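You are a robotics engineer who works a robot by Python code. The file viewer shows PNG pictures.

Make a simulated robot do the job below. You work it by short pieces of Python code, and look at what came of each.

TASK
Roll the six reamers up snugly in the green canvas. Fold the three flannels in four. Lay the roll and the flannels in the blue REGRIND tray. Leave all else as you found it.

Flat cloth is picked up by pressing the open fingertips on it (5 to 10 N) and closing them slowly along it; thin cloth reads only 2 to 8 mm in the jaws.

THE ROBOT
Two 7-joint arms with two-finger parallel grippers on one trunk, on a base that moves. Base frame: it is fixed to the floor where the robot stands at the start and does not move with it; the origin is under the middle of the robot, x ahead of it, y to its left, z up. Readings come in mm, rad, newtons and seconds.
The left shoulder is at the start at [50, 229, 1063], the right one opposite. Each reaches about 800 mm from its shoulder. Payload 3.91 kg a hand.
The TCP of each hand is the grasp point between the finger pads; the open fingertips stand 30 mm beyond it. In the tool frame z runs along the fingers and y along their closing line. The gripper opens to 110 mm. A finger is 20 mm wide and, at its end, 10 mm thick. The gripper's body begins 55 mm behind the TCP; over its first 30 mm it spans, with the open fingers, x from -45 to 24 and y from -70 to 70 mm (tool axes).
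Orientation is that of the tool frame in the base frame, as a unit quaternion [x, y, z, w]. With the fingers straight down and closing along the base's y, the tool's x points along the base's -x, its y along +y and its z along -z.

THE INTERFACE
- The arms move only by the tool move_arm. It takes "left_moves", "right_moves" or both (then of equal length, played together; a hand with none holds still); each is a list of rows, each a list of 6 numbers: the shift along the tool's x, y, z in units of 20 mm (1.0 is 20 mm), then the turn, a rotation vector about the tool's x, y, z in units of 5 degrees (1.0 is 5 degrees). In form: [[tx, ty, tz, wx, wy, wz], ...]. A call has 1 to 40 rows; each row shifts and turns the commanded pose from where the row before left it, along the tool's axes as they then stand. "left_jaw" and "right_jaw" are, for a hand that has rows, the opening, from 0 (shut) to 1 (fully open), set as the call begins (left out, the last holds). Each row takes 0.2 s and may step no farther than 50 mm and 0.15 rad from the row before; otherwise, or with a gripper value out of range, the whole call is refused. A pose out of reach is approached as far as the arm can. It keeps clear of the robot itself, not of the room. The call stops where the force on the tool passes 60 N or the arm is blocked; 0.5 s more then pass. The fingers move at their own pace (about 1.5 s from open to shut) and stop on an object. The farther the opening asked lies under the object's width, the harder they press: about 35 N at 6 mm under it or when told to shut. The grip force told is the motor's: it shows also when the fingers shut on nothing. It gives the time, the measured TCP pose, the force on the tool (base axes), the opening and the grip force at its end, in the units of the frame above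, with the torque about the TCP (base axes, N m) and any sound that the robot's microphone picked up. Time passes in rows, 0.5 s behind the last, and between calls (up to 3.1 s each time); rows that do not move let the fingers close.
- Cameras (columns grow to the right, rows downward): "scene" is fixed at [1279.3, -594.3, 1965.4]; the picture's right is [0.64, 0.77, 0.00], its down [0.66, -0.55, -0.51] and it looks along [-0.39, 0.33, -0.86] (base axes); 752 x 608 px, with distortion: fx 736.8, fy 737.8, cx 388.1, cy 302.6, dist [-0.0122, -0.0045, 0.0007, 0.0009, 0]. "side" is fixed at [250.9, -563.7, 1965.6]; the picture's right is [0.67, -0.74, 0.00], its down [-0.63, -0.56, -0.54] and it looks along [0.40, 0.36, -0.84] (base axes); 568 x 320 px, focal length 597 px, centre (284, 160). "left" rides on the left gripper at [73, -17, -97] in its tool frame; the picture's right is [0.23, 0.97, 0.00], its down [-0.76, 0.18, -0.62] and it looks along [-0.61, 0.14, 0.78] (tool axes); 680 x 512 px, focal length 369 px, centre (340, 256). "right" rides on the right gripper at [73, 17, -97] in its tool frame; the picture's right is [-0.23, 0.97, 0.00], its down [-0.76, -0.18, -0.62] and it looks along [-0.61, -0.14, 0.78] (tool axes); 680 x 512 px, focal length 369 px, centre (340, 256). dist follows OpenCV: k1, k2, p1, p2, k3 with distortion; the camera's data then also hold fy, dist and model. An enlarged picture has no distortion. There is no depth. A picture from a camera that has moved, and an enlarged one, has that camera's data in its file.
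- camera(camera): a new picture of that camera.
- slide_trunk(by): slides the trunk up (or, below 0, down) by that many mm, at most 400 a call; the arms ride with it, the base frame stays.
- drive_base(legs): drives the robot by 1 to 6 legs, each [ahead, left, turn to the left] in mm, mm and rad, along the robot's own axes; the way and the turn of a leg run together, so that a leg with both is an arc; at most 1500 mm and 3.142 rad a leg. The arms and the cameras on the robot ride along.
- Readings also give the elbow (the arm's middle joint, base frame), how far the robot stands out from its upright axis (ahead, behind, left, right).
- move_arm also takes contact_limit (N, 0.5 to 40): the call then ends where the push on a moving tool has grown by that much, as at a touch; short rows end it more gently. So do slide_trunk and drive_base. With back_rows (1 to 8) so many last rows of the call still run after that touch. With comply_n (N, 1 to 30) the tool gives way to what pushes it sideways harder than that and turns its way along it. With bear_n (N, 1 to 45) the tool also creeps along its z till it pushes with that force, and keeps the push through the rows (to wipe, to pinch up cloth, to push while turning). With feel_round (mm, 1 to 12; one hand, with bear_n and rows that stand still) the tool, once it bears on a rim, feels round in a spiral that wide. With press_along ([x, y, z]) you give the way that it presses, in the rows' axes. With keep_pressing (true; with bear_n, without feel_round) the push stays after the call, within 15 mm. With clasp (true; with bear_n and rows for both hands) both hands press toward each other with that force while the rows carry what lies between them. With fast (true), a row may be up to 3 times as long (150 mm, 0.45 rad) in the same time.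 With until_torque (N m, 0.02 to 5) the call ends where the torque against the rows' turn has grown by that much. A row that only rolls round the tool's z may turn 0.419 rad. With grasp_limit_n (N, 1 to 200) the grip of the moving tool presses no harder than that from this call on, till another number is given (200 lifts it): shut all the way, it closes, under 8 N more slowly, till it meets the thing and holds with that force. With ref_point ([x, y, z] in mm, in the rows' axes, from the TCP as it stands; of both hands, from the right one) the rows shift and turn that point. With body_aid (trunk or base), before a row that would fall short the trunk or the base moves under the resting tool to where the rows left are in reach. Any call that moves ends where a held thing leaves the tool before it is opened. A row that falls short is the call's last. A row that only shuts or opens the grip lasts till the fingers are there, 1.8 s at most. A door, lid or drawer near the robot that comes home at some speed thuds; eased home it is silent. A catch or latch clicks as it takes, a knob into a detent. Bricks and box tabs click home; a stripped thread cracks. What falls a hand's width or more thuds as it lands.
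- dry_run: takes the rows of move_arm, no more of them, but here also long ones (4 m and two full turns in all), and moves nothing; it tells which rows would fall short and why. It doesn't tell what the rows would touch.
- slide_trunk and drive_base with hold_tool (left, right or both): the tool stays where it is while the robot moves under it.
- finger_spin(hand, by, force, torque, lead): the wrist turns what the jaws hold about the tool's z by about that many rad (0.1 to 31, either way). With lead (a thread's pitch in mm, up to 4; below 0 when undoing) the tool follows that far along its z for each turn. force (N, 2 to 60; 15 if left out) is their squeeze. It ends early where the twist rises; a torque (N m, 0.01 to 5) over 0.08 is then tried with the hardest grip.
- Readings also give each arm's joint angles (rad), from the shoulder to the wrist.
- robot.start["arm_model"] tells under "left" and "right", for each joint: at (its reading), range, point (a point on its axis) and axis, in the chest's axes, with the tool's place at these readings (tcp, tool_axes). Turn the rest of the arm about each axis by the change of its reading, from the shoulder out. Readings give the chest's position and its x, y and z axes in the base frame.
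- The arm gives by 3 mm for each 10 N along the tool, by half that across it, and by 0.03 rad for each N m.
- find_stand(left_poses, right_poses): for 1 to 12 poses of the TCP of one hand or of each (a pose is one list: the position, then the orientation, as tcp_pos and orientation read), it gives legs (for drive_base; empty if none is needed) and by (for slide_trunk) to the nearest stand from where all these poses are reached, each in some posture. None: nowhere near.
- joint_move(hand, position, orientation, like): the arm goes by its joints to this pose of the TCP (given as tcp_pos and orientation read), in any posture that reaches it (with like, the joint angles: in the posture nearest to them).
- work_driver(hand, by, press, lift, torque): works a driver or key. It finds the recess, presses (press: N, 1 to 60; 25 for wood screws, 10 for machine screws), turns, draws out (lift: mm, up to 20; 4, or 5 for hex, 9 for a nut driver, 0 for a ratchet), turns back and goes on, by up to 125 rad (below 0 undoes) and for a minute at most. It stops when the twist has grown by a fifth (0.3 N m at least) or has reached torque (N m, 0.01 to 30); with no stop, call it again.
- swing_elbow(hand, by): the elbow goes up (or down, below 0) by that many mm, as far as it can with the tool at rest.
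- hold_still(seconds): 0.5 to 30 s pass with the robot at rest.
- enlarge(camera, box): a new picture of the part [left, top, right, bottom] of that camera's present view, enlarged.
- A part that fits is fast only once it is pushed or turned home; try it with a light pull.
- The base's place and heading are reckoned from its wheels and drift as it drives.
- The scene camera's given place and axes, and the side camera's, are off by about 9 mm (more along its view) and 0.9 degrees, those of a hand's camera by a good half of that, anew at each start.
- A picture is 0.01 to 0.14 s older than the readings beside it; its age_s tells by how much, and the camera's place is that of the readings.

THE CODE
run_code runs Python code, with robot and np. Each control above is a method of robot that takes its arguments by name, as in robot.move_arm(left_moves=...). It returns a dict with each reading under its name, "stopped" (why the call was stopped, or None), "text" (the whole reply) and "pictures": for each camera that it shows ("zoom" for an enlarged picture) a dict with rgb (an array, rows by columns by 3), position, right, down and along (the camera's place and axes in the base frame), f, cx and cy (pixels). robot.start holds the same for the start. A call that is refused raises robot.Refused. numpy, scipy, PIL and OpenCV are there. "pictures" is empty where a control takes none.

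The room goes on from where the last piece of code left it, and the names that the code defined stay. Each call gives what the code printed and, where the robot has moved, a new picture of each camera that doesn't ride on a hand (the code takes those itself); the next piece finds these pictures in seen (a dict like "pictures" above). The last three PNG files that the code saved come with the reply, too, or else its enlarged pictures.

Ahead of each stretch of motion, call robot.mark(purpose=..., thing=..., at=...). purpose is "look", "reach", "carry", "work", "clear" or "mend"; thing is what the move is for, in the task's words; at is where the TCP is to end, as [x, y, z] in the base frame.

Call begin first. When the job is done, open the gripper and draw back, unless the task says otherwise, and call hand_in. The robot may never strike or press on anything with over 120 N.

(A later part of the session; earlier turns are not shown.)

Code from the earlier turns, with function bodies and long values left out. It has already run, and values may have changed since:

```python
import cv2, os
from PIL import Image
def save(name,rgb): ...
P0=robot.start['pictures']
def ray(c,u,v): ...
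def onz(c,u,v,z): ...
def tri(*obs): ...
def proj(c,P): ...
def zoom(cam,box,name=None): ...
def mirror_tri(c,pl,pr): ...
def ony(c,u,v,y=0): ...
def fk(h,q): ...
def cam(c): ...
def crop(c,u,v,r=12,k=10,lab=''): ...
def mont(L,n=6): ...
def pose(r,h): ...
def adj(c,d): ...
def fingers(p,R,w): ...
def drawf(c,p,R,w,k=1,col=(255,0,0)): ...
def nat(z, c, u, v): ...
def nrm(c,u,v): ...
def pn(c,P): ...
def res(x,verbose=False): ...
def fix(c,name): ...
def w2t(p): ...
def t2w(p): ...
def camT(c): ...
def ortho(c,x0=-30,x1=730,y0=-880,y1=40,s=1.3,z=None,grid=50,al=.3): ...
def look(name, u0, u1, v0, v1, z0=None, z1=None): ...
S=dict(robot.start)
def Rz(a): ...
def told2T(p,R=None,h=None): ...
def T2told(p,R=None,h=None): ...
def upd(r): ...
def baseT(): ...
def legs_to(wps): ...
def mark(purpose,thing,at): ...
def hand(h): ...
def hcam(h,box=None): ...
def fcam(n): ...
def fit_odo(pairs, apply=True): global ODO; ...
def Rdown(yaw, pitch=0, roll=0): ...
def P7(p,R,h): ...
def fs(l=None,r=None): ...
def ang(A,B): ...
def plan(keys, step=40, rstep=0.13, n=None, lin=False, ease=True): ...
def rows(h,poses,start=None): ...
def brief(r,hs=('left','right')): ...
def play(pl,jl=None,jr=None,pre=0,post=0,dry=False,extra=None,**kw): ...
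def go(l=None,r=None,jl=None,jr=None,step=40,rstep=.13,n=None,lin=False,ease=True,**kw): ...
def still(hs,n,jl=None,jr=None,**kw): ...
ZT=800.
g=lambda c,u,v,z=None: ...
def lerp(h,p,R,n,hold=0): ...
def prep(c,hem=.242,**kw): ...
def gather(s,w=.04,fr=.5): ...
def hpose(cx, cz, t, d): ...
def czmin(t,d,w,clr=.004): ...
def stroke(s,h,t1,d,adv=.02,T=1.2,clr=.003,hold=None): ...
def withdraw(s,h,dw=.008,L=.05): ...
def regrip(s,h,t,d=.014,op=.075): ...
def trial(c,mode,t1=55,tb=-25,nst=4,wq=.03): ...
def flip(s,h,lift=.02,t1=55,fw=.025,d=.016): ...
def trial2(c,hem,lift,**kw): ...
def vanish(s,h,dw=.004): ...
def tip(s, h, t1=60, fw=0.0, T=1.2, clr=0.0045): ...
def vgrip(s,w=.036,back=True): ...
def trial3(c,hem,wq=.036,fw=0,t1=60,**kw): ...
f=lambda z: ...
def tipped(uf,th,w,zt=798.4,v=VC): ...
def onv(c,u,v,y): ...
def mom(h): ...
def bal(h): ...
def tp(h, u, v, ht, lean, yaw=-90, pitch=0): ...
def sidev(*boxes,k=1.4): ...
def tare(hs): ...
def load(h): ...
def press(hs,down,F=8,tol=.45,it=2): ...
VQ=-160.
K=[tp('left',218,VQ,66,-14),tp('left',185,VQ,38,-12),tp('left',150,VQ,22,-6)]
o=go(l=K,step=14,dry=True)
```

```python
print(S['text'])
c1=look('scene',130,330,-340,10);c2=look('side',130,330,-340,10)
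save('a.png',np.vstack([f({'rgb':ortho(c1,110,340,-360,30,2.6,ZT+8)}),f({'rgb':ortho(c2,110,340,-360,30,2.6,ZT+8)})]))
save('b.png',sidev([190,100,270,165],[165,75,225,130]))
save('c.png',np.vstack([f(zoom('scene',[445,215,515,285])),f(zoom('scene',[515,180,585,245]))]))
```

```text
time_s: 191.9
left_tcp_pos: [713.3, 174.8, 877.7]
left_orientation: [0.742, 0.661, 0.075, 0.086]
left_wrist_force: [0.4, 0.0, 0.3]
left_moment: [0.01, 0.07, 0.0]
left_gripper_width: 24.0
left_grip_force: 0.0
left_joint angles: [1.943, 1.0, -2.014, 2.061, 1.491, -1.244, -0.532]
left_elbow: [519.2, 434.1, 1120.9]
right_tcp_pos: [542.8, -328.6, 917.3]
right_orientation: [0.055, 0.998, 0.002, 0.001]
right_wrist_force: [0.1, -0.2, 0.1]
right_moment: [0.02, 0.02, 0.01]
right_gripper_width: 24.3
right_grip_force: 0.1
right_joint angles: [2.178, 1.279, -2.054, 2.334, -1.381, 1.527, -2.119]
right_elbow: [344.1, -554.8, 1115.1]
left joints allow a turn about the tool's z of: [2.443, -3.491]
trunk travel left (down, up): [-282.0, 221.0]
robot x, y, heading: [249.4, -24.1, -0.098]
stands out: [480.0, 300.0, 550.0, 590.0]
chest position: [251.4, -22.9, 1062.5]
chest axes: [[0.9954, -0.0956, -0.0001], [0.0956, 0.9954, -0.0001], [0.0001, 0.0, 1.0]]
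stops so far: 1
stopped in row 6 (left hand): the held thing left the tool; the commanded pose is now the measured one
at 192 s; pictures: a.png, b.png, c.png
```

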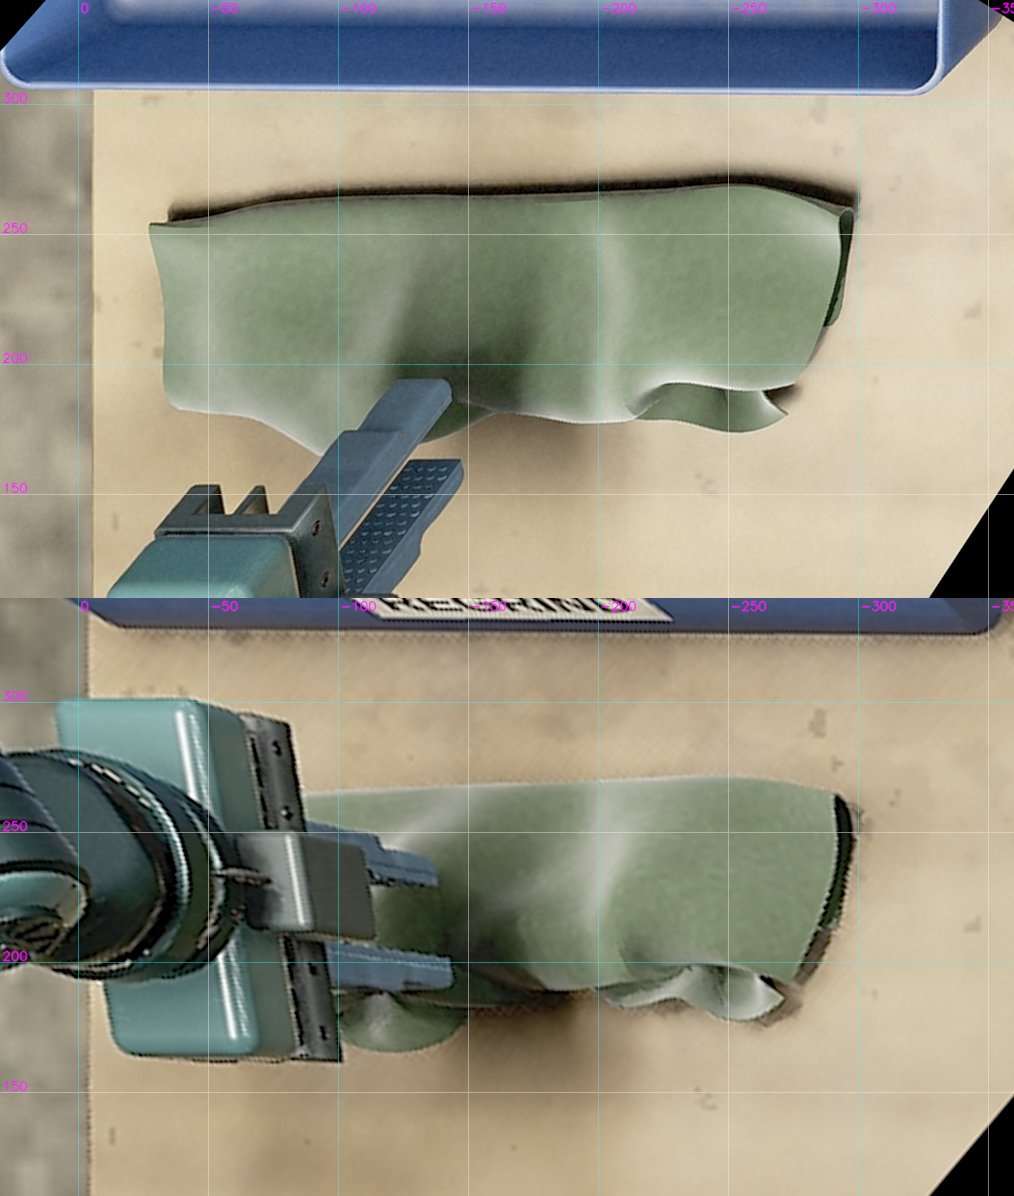

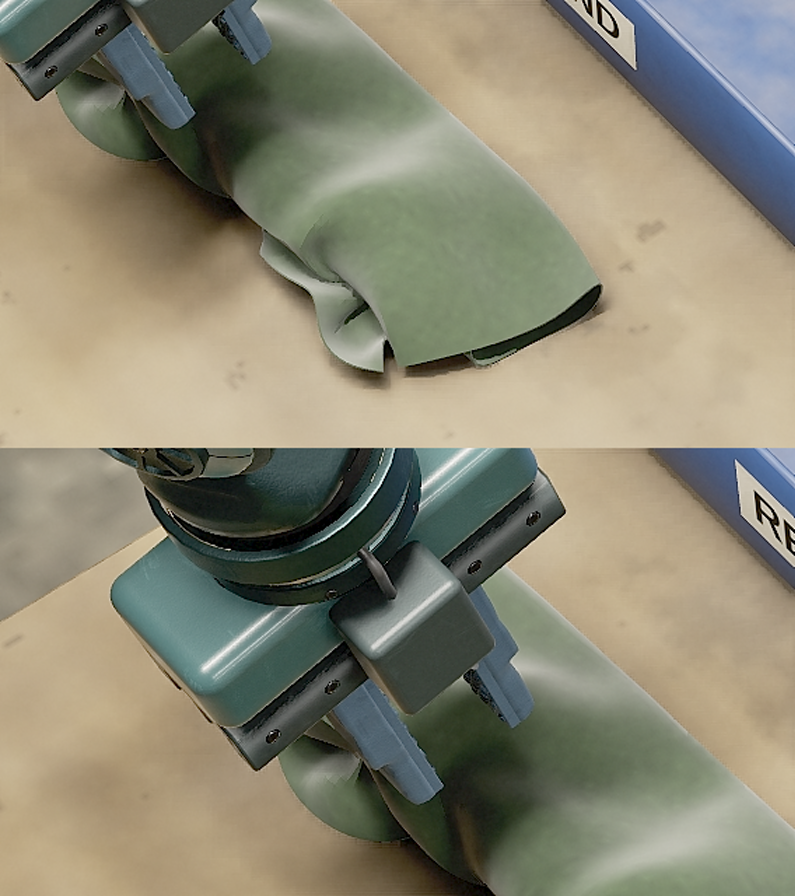

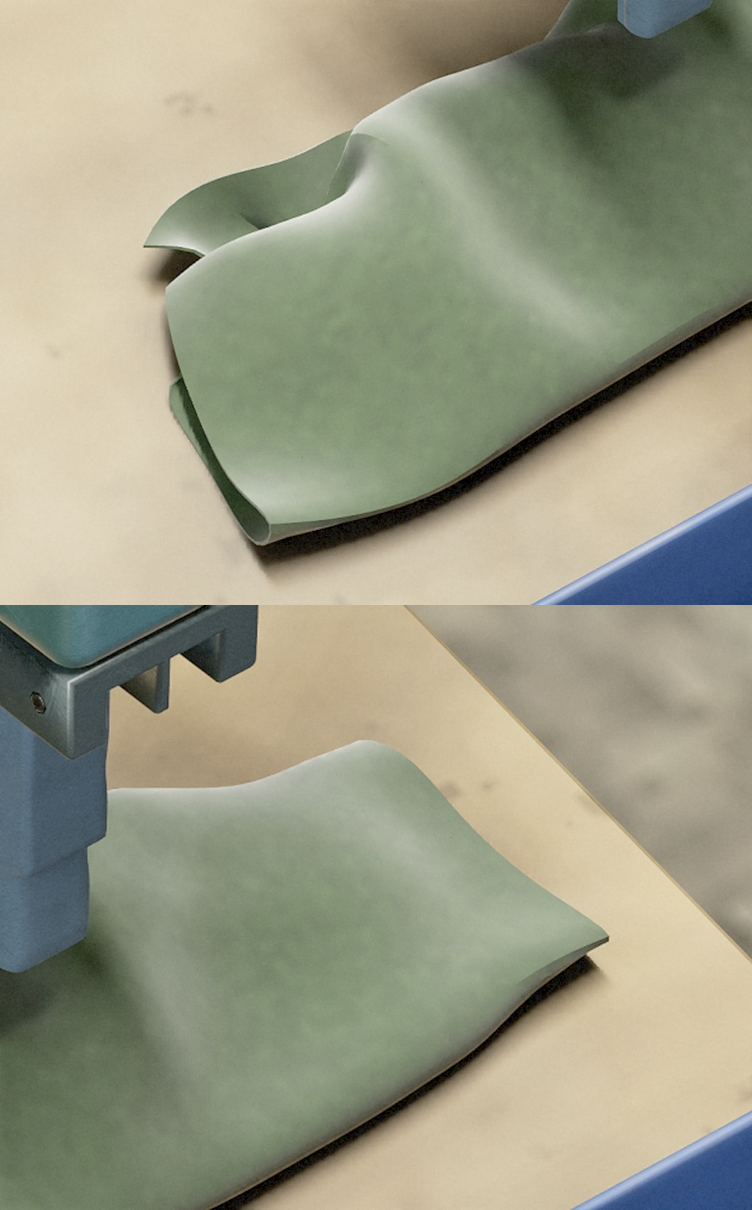

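```python
VQ=-163
K=[tp('left',224,VQ,44,-2),tp('left',225,VQ,22,0),tp('left',225,VQ,2,0)]
o=go(l=K,step=[6,12,10],dry=True)
if 'every row' in o['text']:
    mark('mend','green canvas roll',K[-1][0])
    go(l=K,step=[6,12,10],jl=104,contact_limit=None) if False else go(l=K,step=[6,12,10],jl=104)
save('a.png',f(zoom('side',[160,70,280,170])))
save('b.png',f(zoom('scene',[440,160,600,290])))
save('c.png',f(hcam('left')))
```

```text
11 rows: every row is in reach
left [ 224.7 -163.2  830.6] z [0.0, -0.0, -1.0] F [ 0.4 -0.2  0.1] w 103.8 g 0.2
t 194.9 ["left joints allow a turn about the tool's z of: [2.269, -3.84]", 'stops so far: 1']
at 195 s; pictures: scene, side, a.png, b.png, c.png
```

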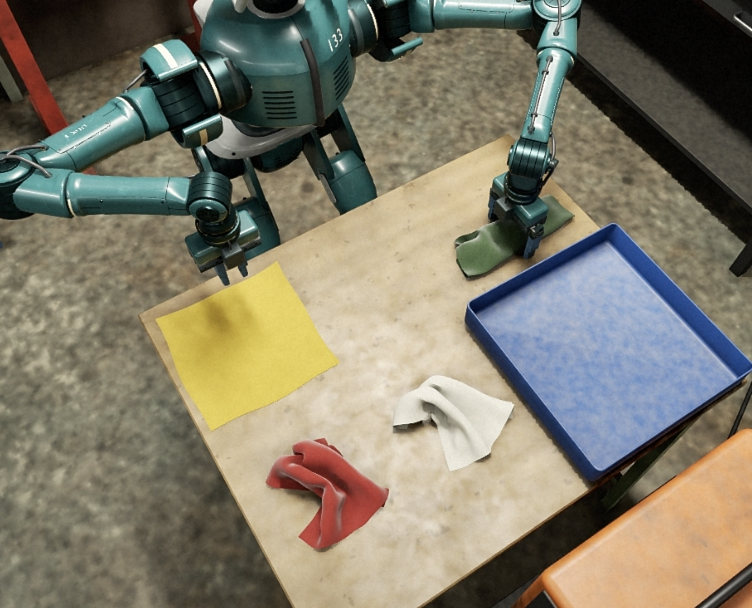

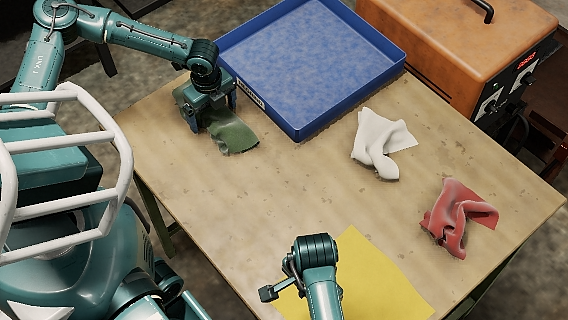

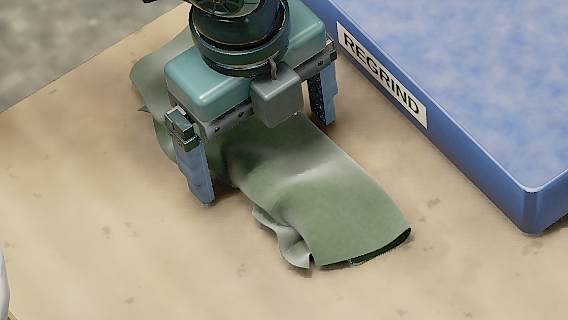

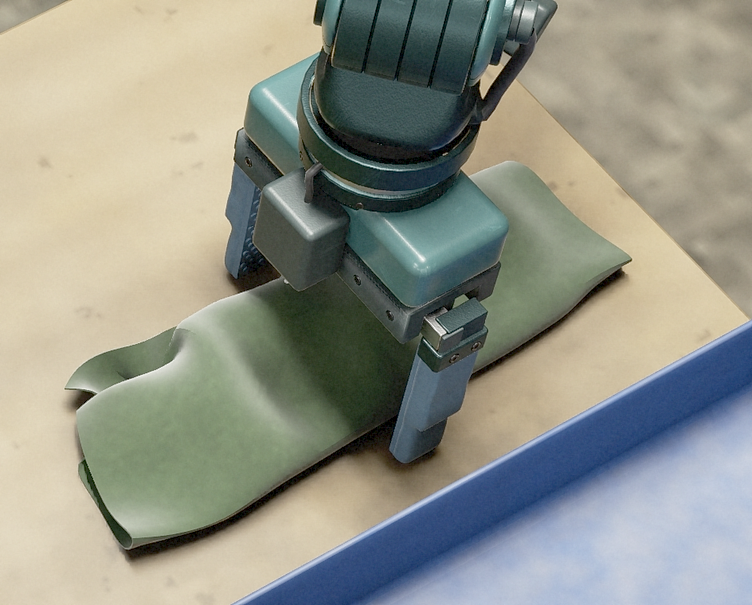

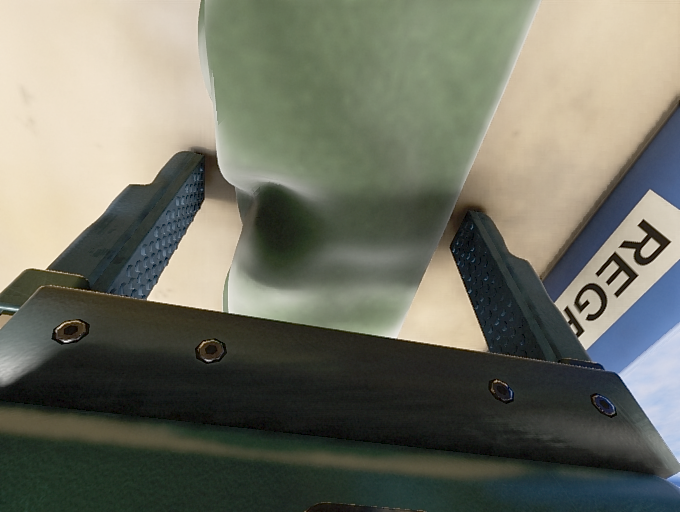

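```python
tare(['left'])
still(['left'],6,jl=0)
save('a.png',f(zoom('side',[160,70,280,170])))
save('b.png',f(zoom('scene',[440,160,600,290])))
save('c.png',f(hcam('left')))
```

```text
left [ 224.7 -163.4  830.3] z [0.0, -0.0, -1.0] F [ 1.2 -0.2  0.2] w 36.3 g 33.5
t 197.6 ["left joints allow a turn about the tool's z of: [2.269, -3.84]", 'stops so far: 1']
at 199 s; pictures: scene, side, a.png, b.png, c.png
```

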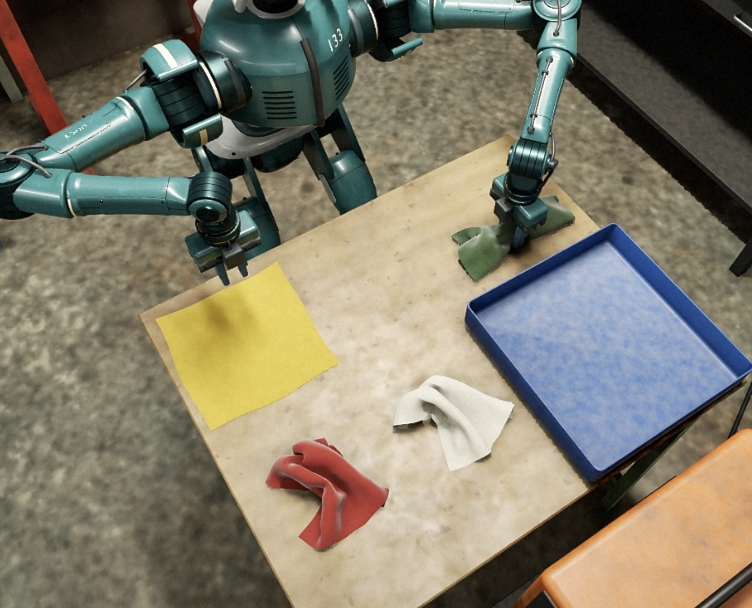

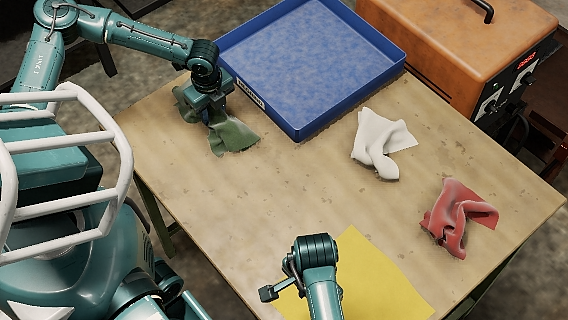

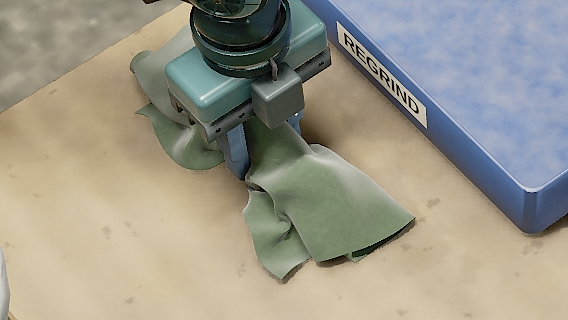

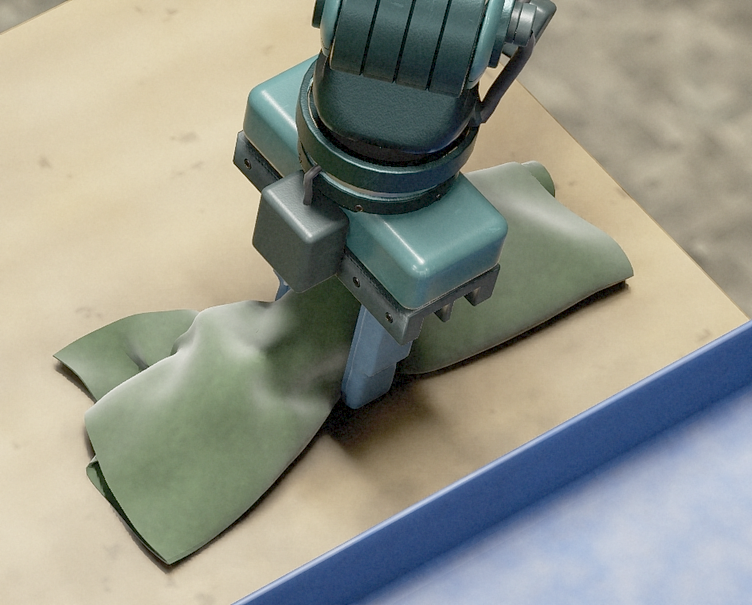

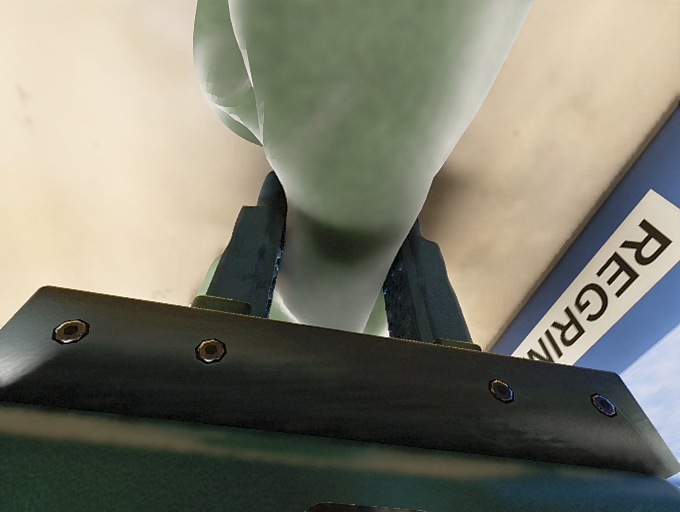

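```python
K=[tp('left',236,VQ,50,-14),tp('left',246,VQ,98,-28),tp('left',214,VQ,70,-28),tp('left',176,VQ,42,-18),tp('left',132,VQ,22,-2)]
o=go(l=K,step=[22,24,20,20,20],rstep=.12,dry=True)
if 'every row' in o['text']:
    mark('work','green canvas roll',K[-1][0])
    go(l=K,step=[22,24,20,20,20],rstep=.12)
print(load('left'),mom('left'))
save('a.png',f(zoom('side',[140,80,280,190])))
save('b.png',f(zoom('scene',[420,140,600,290])))
save('c.png',f(hcam('left')))
```

```text
13 rows: every row is in reach
left [ 130.9 -162.3  850.7] z [0.03, -0.0, -1.0] F [ 0.5  0.4 -8.3] w 37.2 g 35.0
t 205.7 ["left joints allow a turn about the tool's z of: [2.443, -3.491]", 'stops so far: 1']
(np.float64(0.041248097680778355), np.float64(-8.409048996705526)) [0.101, -0.091, -0.003]
at 206 s; pictures: scene, side, a.png, b.png, c.png
```

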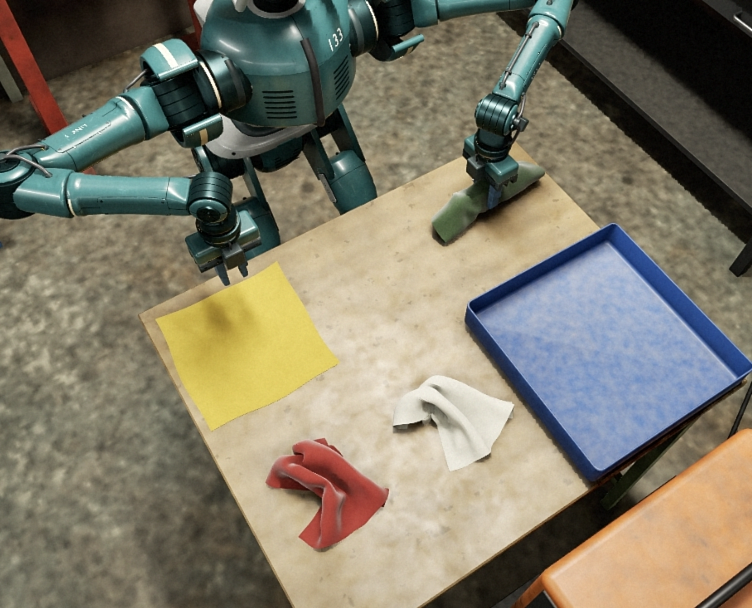

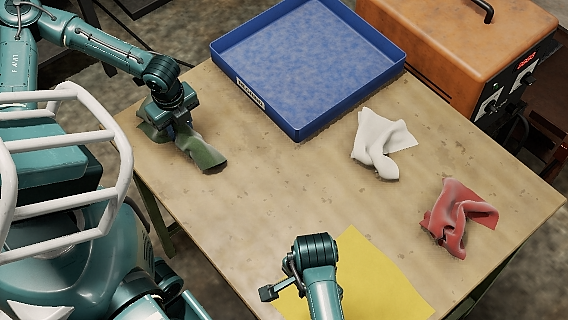

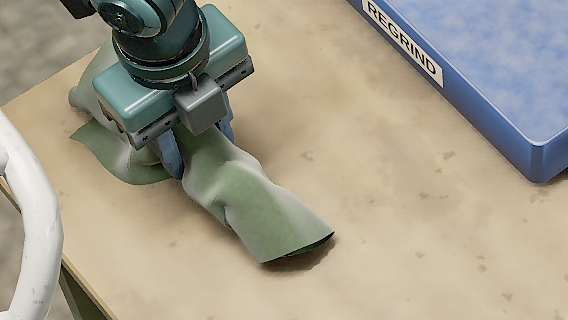

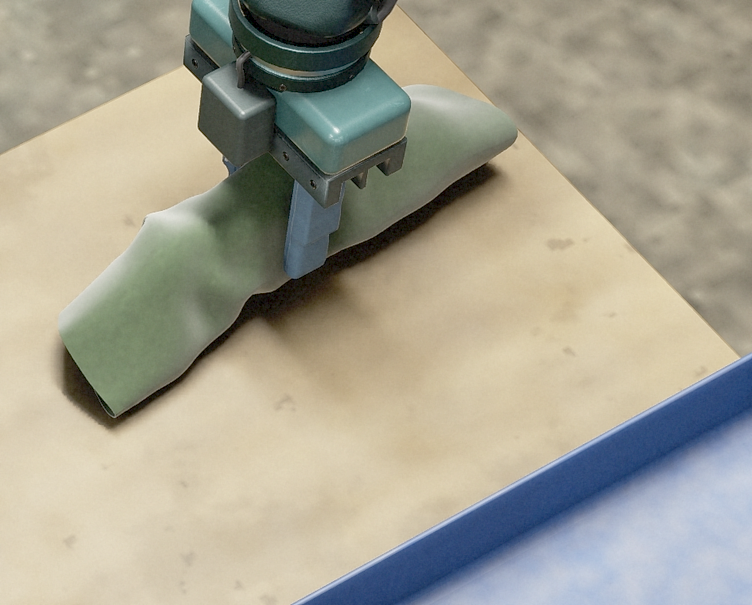

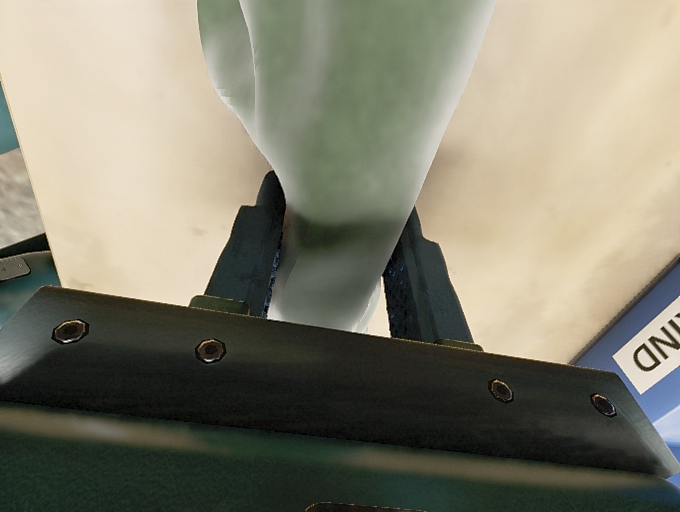

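```python
save('a.png',sidev([146,102,194,146],[180,128,236,178]))
c2=look('side',50,200,-340,10);c1=look('scene',50,200,-340,10)
save('b.png',np.vstack([f({'rgb':ortho(c1,30,220,-340,30,2.6,ZT+20)}),f({'rgb':ortho(c2,30,220,-340,30,2.6,ZT+8)})]))
save('c.png',f(hcam('left',[150,0,400,190])))
```

```text
at 206 s; pictures: a.png, b.png, c.png
```

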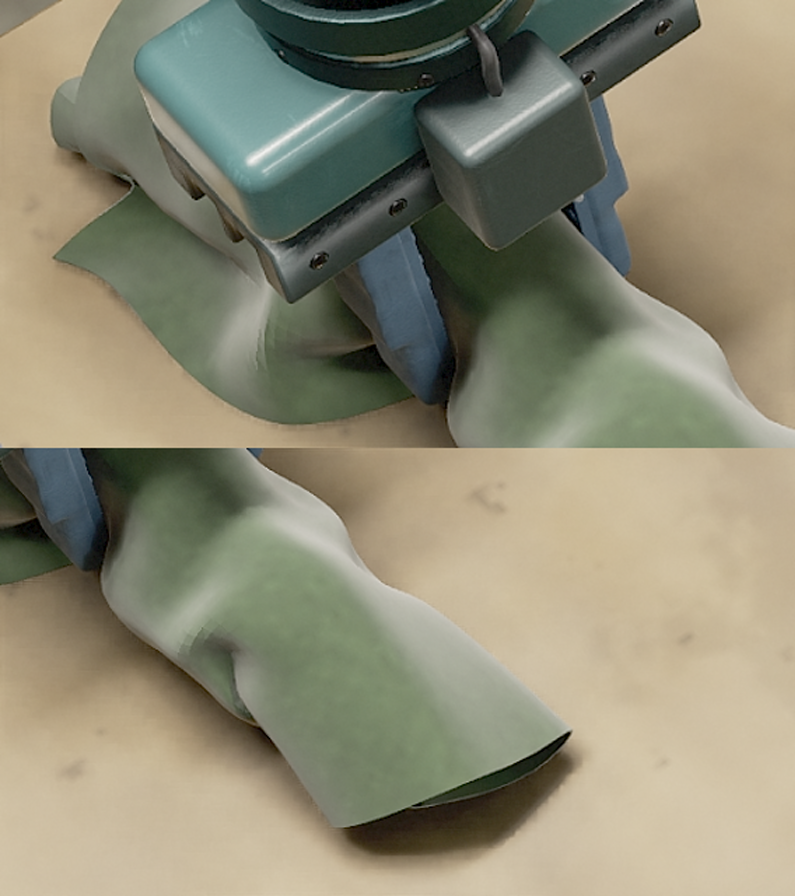

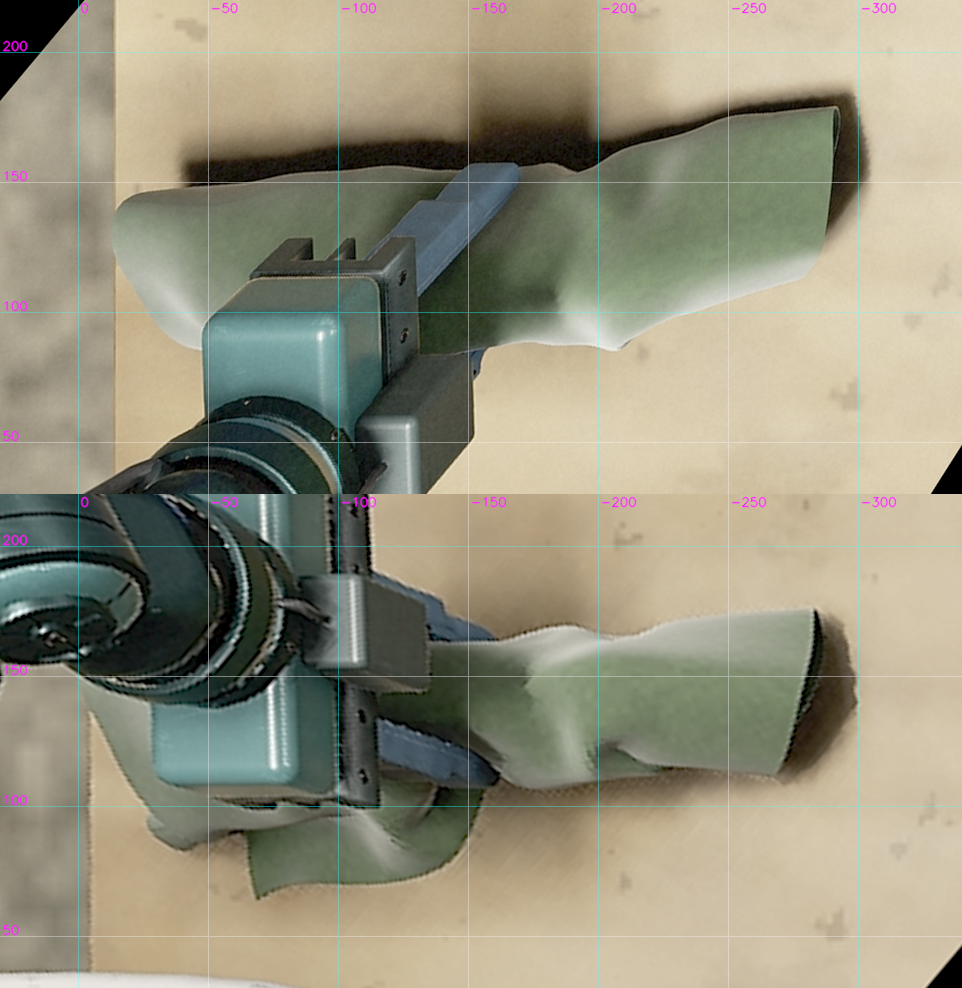

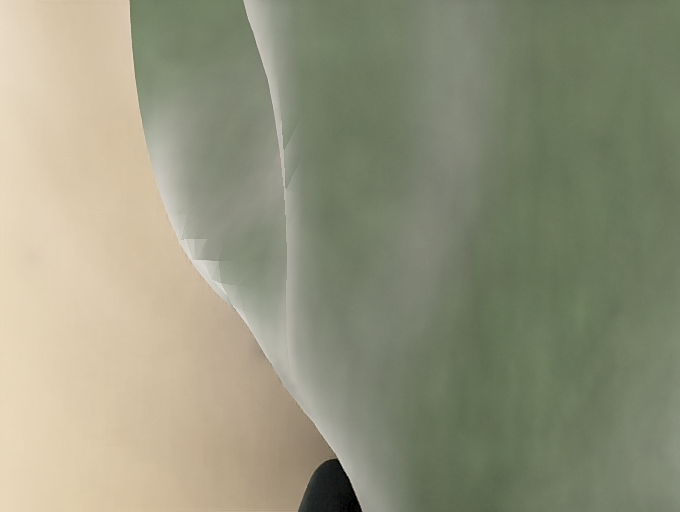

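```python
K=[tp('left',124,VQ,8,0),tp('left',108,VQ,4,2),tp('left',80,VQ,4,6)]
o=go(l=K,step=9,dry=True)
if 'every row' in o['text']:
    mark('work','green canvas roll',K[-1][0])
    go(l=K,step=9)
print(load('left'),mom('left'))
save('a.png',f(zoom('side',[130,95,250,190])))
save('b.png',f(zoom('scene',[410,130,570,260])))
save('c.png',f(hcam('left')))
```

```text
8 rows: every row is in reach
left [  83.8 -162.7  833.4] z [-0.1, 0.01, -0.99] F [ 1.3  0.2 -6.3] w 37.2 g 35.0
t 207.7 ["left joints allow a turn about the tool's z of: [2.443, -3.491]", 'stops so far: 1']
(np.float64(0.04548267811599404), np.float64(-6.231116810047493)) [0.053, -0.065, 0.017]
at 208 s; pictures: scene, side, a.png, b.png, c.png
```

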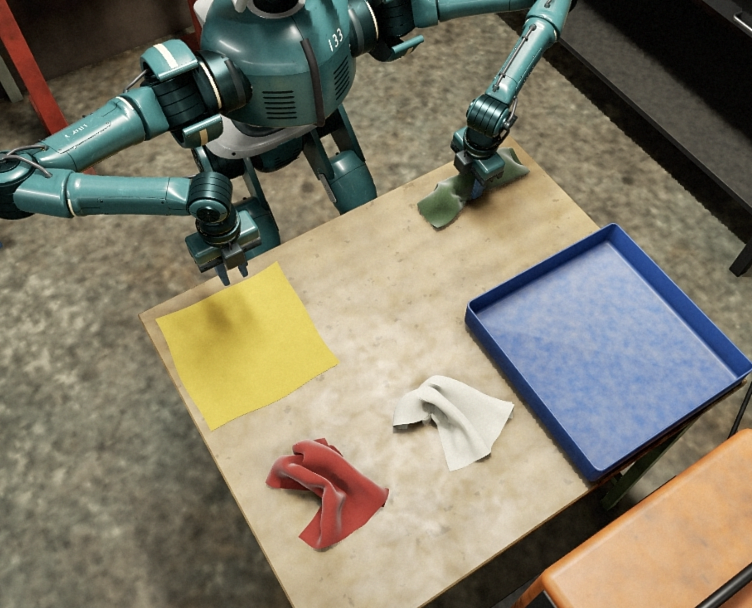

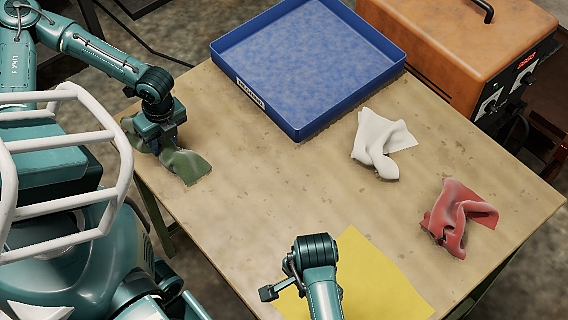

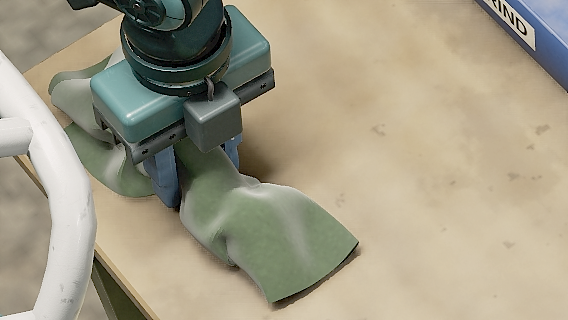

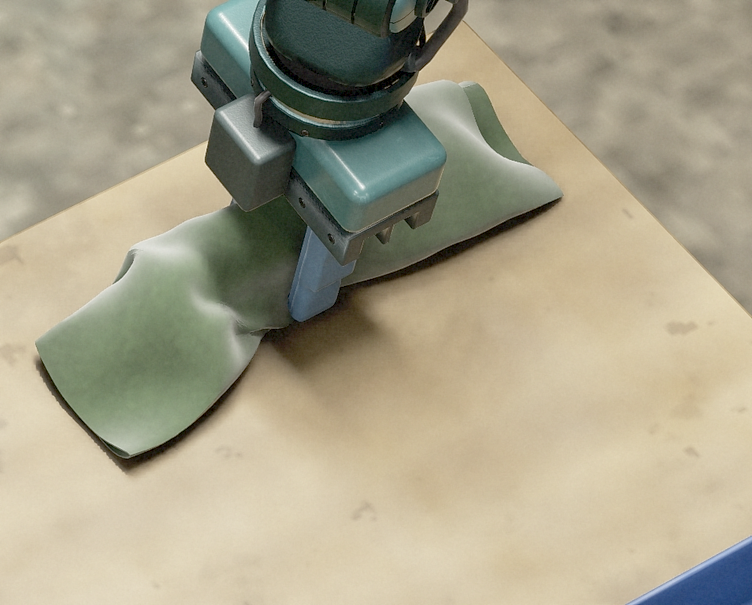

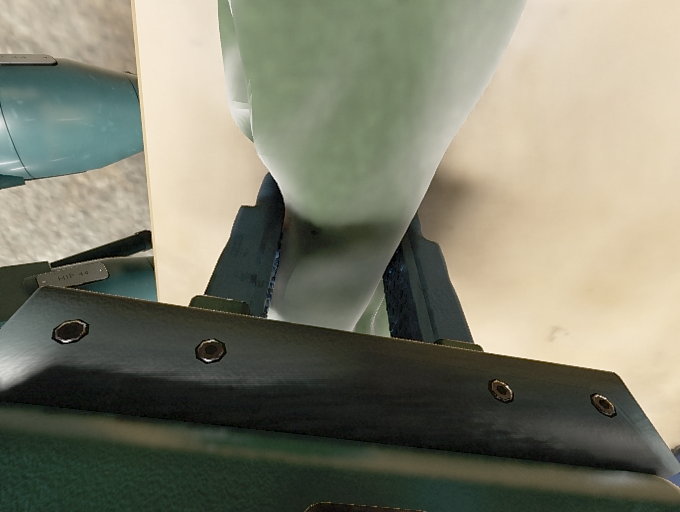

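```python
c0=camT(fix(P0['scene'],'scene'));c00=camT(fix(P0['side'],'side'))
save('a.png',np.hstack([f({'rgb':ortho(c0,-20,400,-600,-220,1.7,ZT+6)}),f({'rgb':ortho(c00,-20,400,-600,-220,1.7,ZT+6)})]))
c2=look('side',20,170,-340,10);c1=look('scene',20,170,-340,10)
save('b.png',np.vstack([f({'rgb':ortho(c1,-10,180,-340,30,2.6,ZT+8)}),f({'rgb':ortho(c2,-10,180,-340,30,2.6,ZT+8)})]))
save('c.png',sidev([132,108,180,150],[160,145,218,192]))
import os;print(sorted(os.listdir('.')))
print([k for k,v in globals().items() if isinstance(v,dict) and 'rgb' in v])
```

```text
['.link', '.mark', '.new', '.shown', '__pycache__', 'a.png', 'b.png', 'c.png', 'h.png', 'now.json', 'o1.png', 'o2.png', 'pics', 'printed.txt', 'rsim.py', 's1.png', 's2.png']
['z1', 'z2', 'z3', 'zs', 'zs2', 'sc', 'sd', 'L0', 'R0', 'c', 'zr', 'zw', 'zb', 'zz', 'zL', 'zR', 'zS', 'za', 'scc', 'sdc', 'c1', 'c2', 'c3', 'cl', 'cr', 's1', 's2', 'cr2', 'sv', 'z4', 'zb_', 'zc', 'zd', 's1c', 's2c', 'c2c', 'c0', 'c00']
at 208 s; pictures: a.png, b.png, c.png
```

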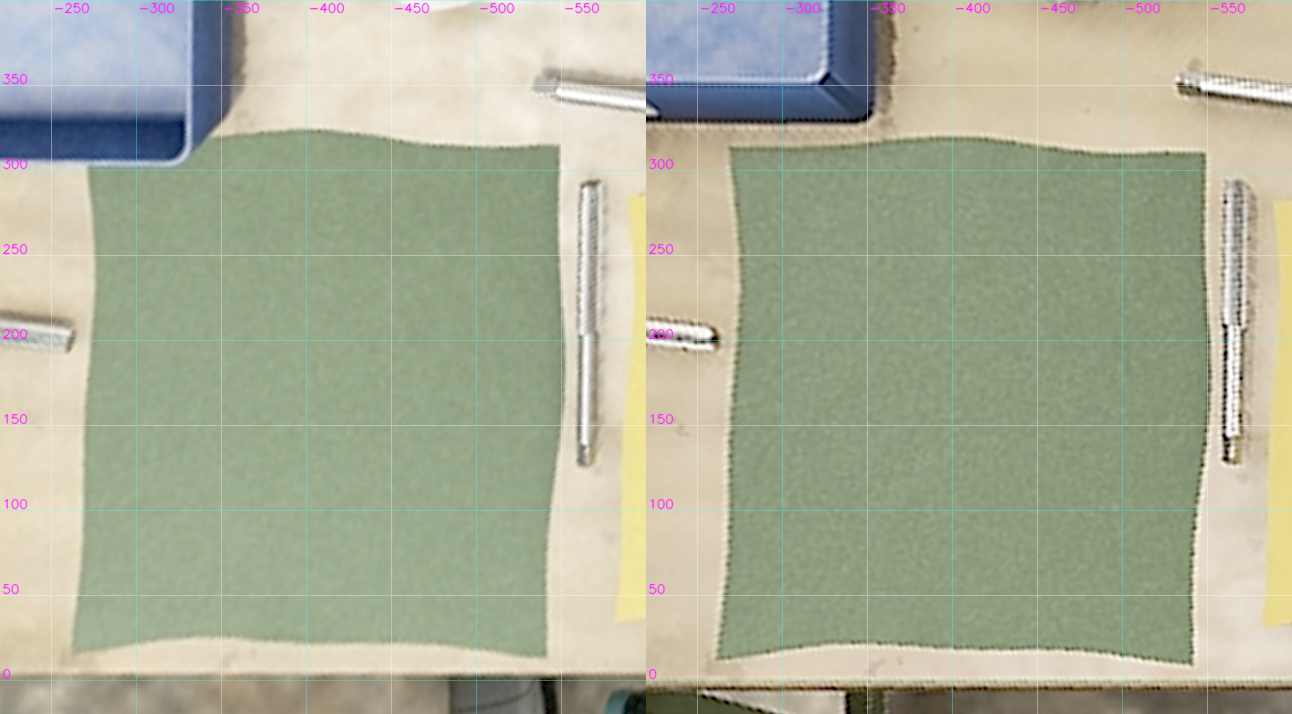

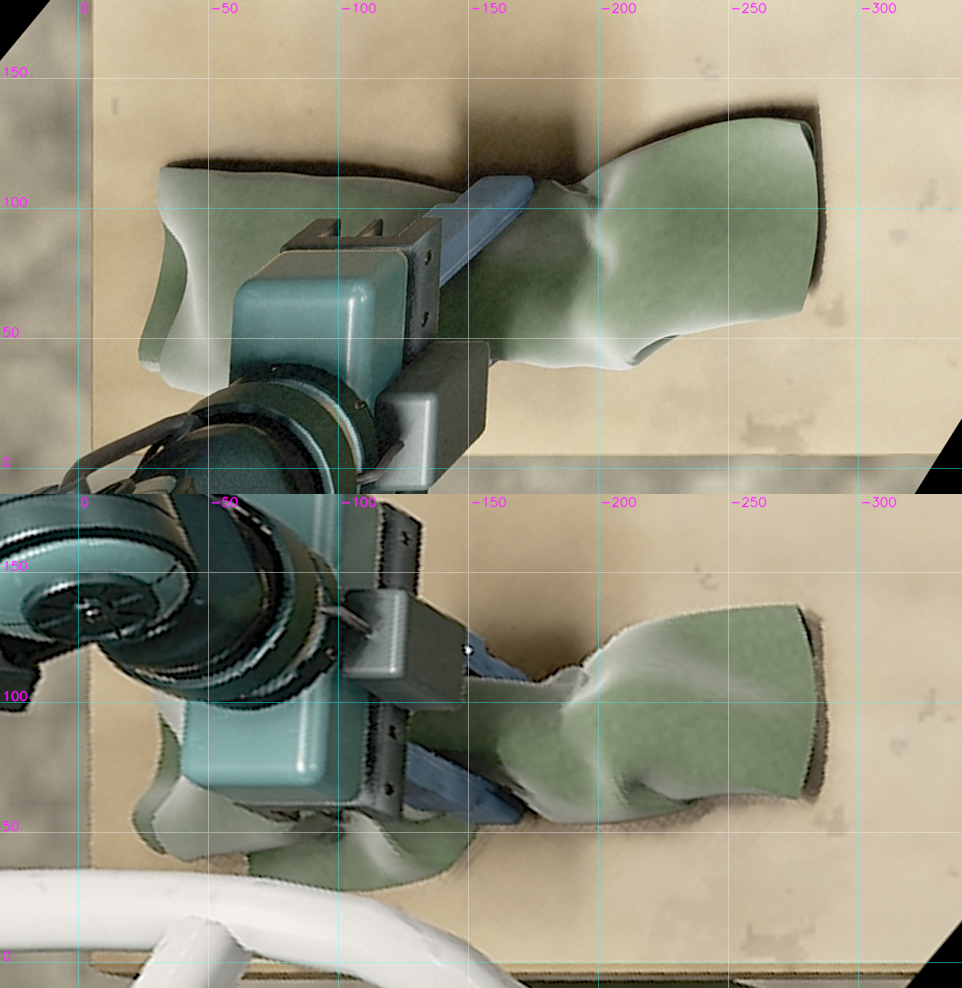

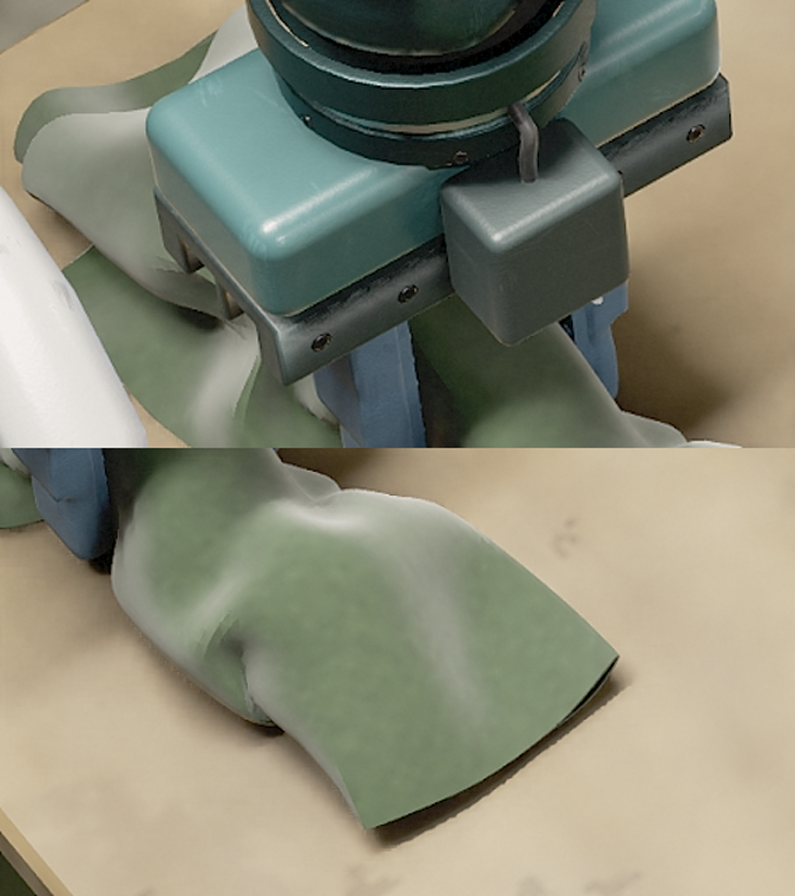

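```python
L=sorted(os.listdir('pics'));print(len(L),L[:12],L[-12:])
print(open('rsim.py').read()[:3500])
```

```text
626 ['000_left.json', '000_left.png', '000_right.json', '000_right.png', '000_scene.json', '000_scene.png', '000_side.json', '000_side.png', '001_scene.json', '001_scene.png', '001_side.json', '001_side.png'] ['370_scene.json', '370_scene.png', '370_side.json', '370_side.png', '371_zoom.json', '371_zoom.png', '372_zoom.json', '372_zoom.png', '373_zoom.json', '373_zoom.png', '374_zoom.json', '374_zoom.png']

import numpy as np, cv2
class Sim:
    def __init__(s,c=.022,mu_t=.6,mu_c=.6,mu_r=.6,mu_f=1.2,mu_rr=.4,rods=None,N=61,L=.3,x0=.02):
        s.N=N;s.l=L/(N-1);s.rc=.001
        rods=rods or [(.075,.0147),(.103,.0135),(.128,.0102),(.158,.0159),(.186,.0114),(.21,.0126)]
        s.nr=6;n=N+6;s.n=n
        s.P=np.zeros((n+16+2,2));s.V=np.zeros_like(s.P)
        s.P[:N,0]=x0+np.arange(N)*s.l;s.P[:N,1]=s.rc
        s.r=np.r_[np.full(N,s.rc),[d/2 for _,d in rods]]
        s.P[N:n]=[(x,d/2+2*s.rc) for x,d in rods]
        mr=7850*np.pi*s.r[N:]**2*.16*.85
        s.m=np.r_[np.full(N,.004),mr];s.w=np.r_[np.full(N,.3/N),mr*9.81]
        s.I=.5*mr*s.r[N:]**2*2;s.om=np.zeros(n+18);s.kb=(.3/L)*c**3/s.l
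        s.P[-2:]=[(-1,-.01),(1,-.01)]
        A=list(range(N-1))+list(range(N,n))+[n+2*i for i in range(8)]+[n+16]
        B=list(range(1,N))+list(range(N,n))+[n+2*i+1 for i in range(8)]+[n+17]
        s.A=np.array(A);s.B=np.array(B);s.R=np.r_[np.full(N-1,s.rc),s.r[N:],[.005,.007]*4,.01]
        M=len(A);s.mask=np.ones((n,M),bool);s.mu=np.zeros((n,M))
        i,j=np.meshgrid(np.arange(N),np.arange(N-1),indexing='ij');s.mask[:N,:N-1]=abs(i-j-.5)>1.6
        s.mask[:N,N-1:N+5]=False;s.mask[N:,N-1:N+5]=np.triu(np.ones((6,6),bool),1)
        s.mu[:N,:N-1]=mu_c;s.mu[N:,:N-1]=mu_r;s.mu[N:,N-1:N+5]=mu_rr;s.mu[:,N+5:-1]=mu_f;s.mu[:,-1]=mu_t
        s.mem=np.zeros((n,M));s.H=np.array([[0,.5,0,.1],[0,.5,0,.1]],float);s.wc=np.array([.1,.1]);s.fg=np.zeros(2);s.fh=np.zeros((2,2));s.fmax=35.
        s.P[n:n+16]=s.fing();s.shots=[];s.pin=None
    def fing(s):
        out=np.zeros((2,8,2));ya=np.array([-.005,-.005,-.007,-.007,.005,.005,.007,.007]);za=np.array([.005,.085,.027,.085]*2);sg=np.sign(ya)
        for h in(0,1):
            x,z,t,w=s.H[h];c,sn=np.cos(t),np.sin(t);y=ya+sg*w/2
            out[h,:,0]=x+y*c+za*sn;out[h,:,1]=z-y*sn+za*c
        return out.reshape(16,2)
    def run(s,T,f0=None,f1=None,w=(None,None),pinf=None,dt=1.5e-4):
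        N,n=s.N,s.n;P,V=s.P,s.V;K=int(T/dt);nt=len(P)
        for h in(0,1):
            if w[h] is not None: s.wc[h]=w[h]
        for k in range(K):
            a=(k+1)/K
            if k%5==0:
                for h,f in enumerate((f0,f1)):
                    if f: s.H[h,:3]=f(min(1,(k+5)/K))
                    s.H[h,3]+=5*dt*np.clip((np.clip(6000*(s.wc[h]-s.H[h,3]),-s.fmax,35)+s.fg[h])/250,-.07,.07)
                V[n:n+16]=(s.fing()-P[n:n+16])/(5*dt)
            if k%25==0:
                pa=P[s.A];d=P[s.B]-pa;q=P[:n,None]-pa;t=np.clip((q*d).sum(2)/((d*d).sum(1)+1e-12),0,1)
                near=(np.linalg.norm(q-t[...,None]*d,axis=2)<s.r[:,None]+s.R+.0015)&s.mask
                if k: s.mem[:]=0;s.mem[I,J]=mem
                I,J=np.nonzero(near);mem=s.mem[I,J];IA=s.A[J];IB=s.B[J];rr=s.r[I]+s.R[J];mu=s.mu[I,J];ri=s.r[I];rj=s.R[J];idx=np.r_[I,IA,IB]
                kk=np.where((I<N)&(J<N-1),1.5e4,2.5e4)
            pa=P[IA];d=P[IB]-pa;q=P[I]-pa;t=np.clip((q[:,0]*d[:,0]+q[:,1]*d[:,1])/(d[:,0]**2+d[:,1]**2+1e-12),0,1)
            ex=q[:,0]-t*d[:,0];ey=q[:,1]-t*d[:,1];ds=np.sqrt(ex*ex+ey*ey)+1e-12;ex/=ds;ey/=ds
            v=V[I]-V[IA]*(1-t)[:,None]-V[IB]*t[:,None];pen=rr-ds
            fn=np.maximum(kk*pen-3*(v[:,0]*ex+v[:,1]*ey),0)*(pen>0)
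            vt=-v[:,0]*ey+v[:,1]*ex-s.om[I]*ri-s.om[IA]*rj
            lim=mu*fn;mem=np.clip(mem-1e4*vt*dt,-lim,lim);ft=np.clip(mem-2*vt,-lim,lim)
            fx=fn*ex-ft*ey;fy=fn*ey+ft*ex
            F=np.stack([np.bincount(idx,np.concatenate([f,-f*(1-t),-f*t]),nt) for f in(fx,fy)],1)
at 208 s; pictures: none, as the robot has not moved
```

```python
sc_=[n for n in L if n.endswith('_scene.png')];print(len(sc_))
T=[];prev=None
for n in sc_:
    im=np.array(Image.open('pics/'+n).convert('RGB'))[120:380,250:610]
    if prev is not None and np.abs(cv2.GaussianBlur(im,(7,7),0).astype(float)-prev).mean()<3: continue
    prev=cv2.GaussianBlur(im,(7,7),0).astype(float)
    im=f({'rgb':im}).astype(np.uint8).copy();cv2.putText(im,n[:3],(4,16),0,.6,(255,0,0),2);T.append(im)
print(len(T))
save('a.png',mont(T[-32:-16],4));save('b.png',mont(T[-16:],4))
```

```text
65
51
at 208 s; pictures: a.png, b.png
```

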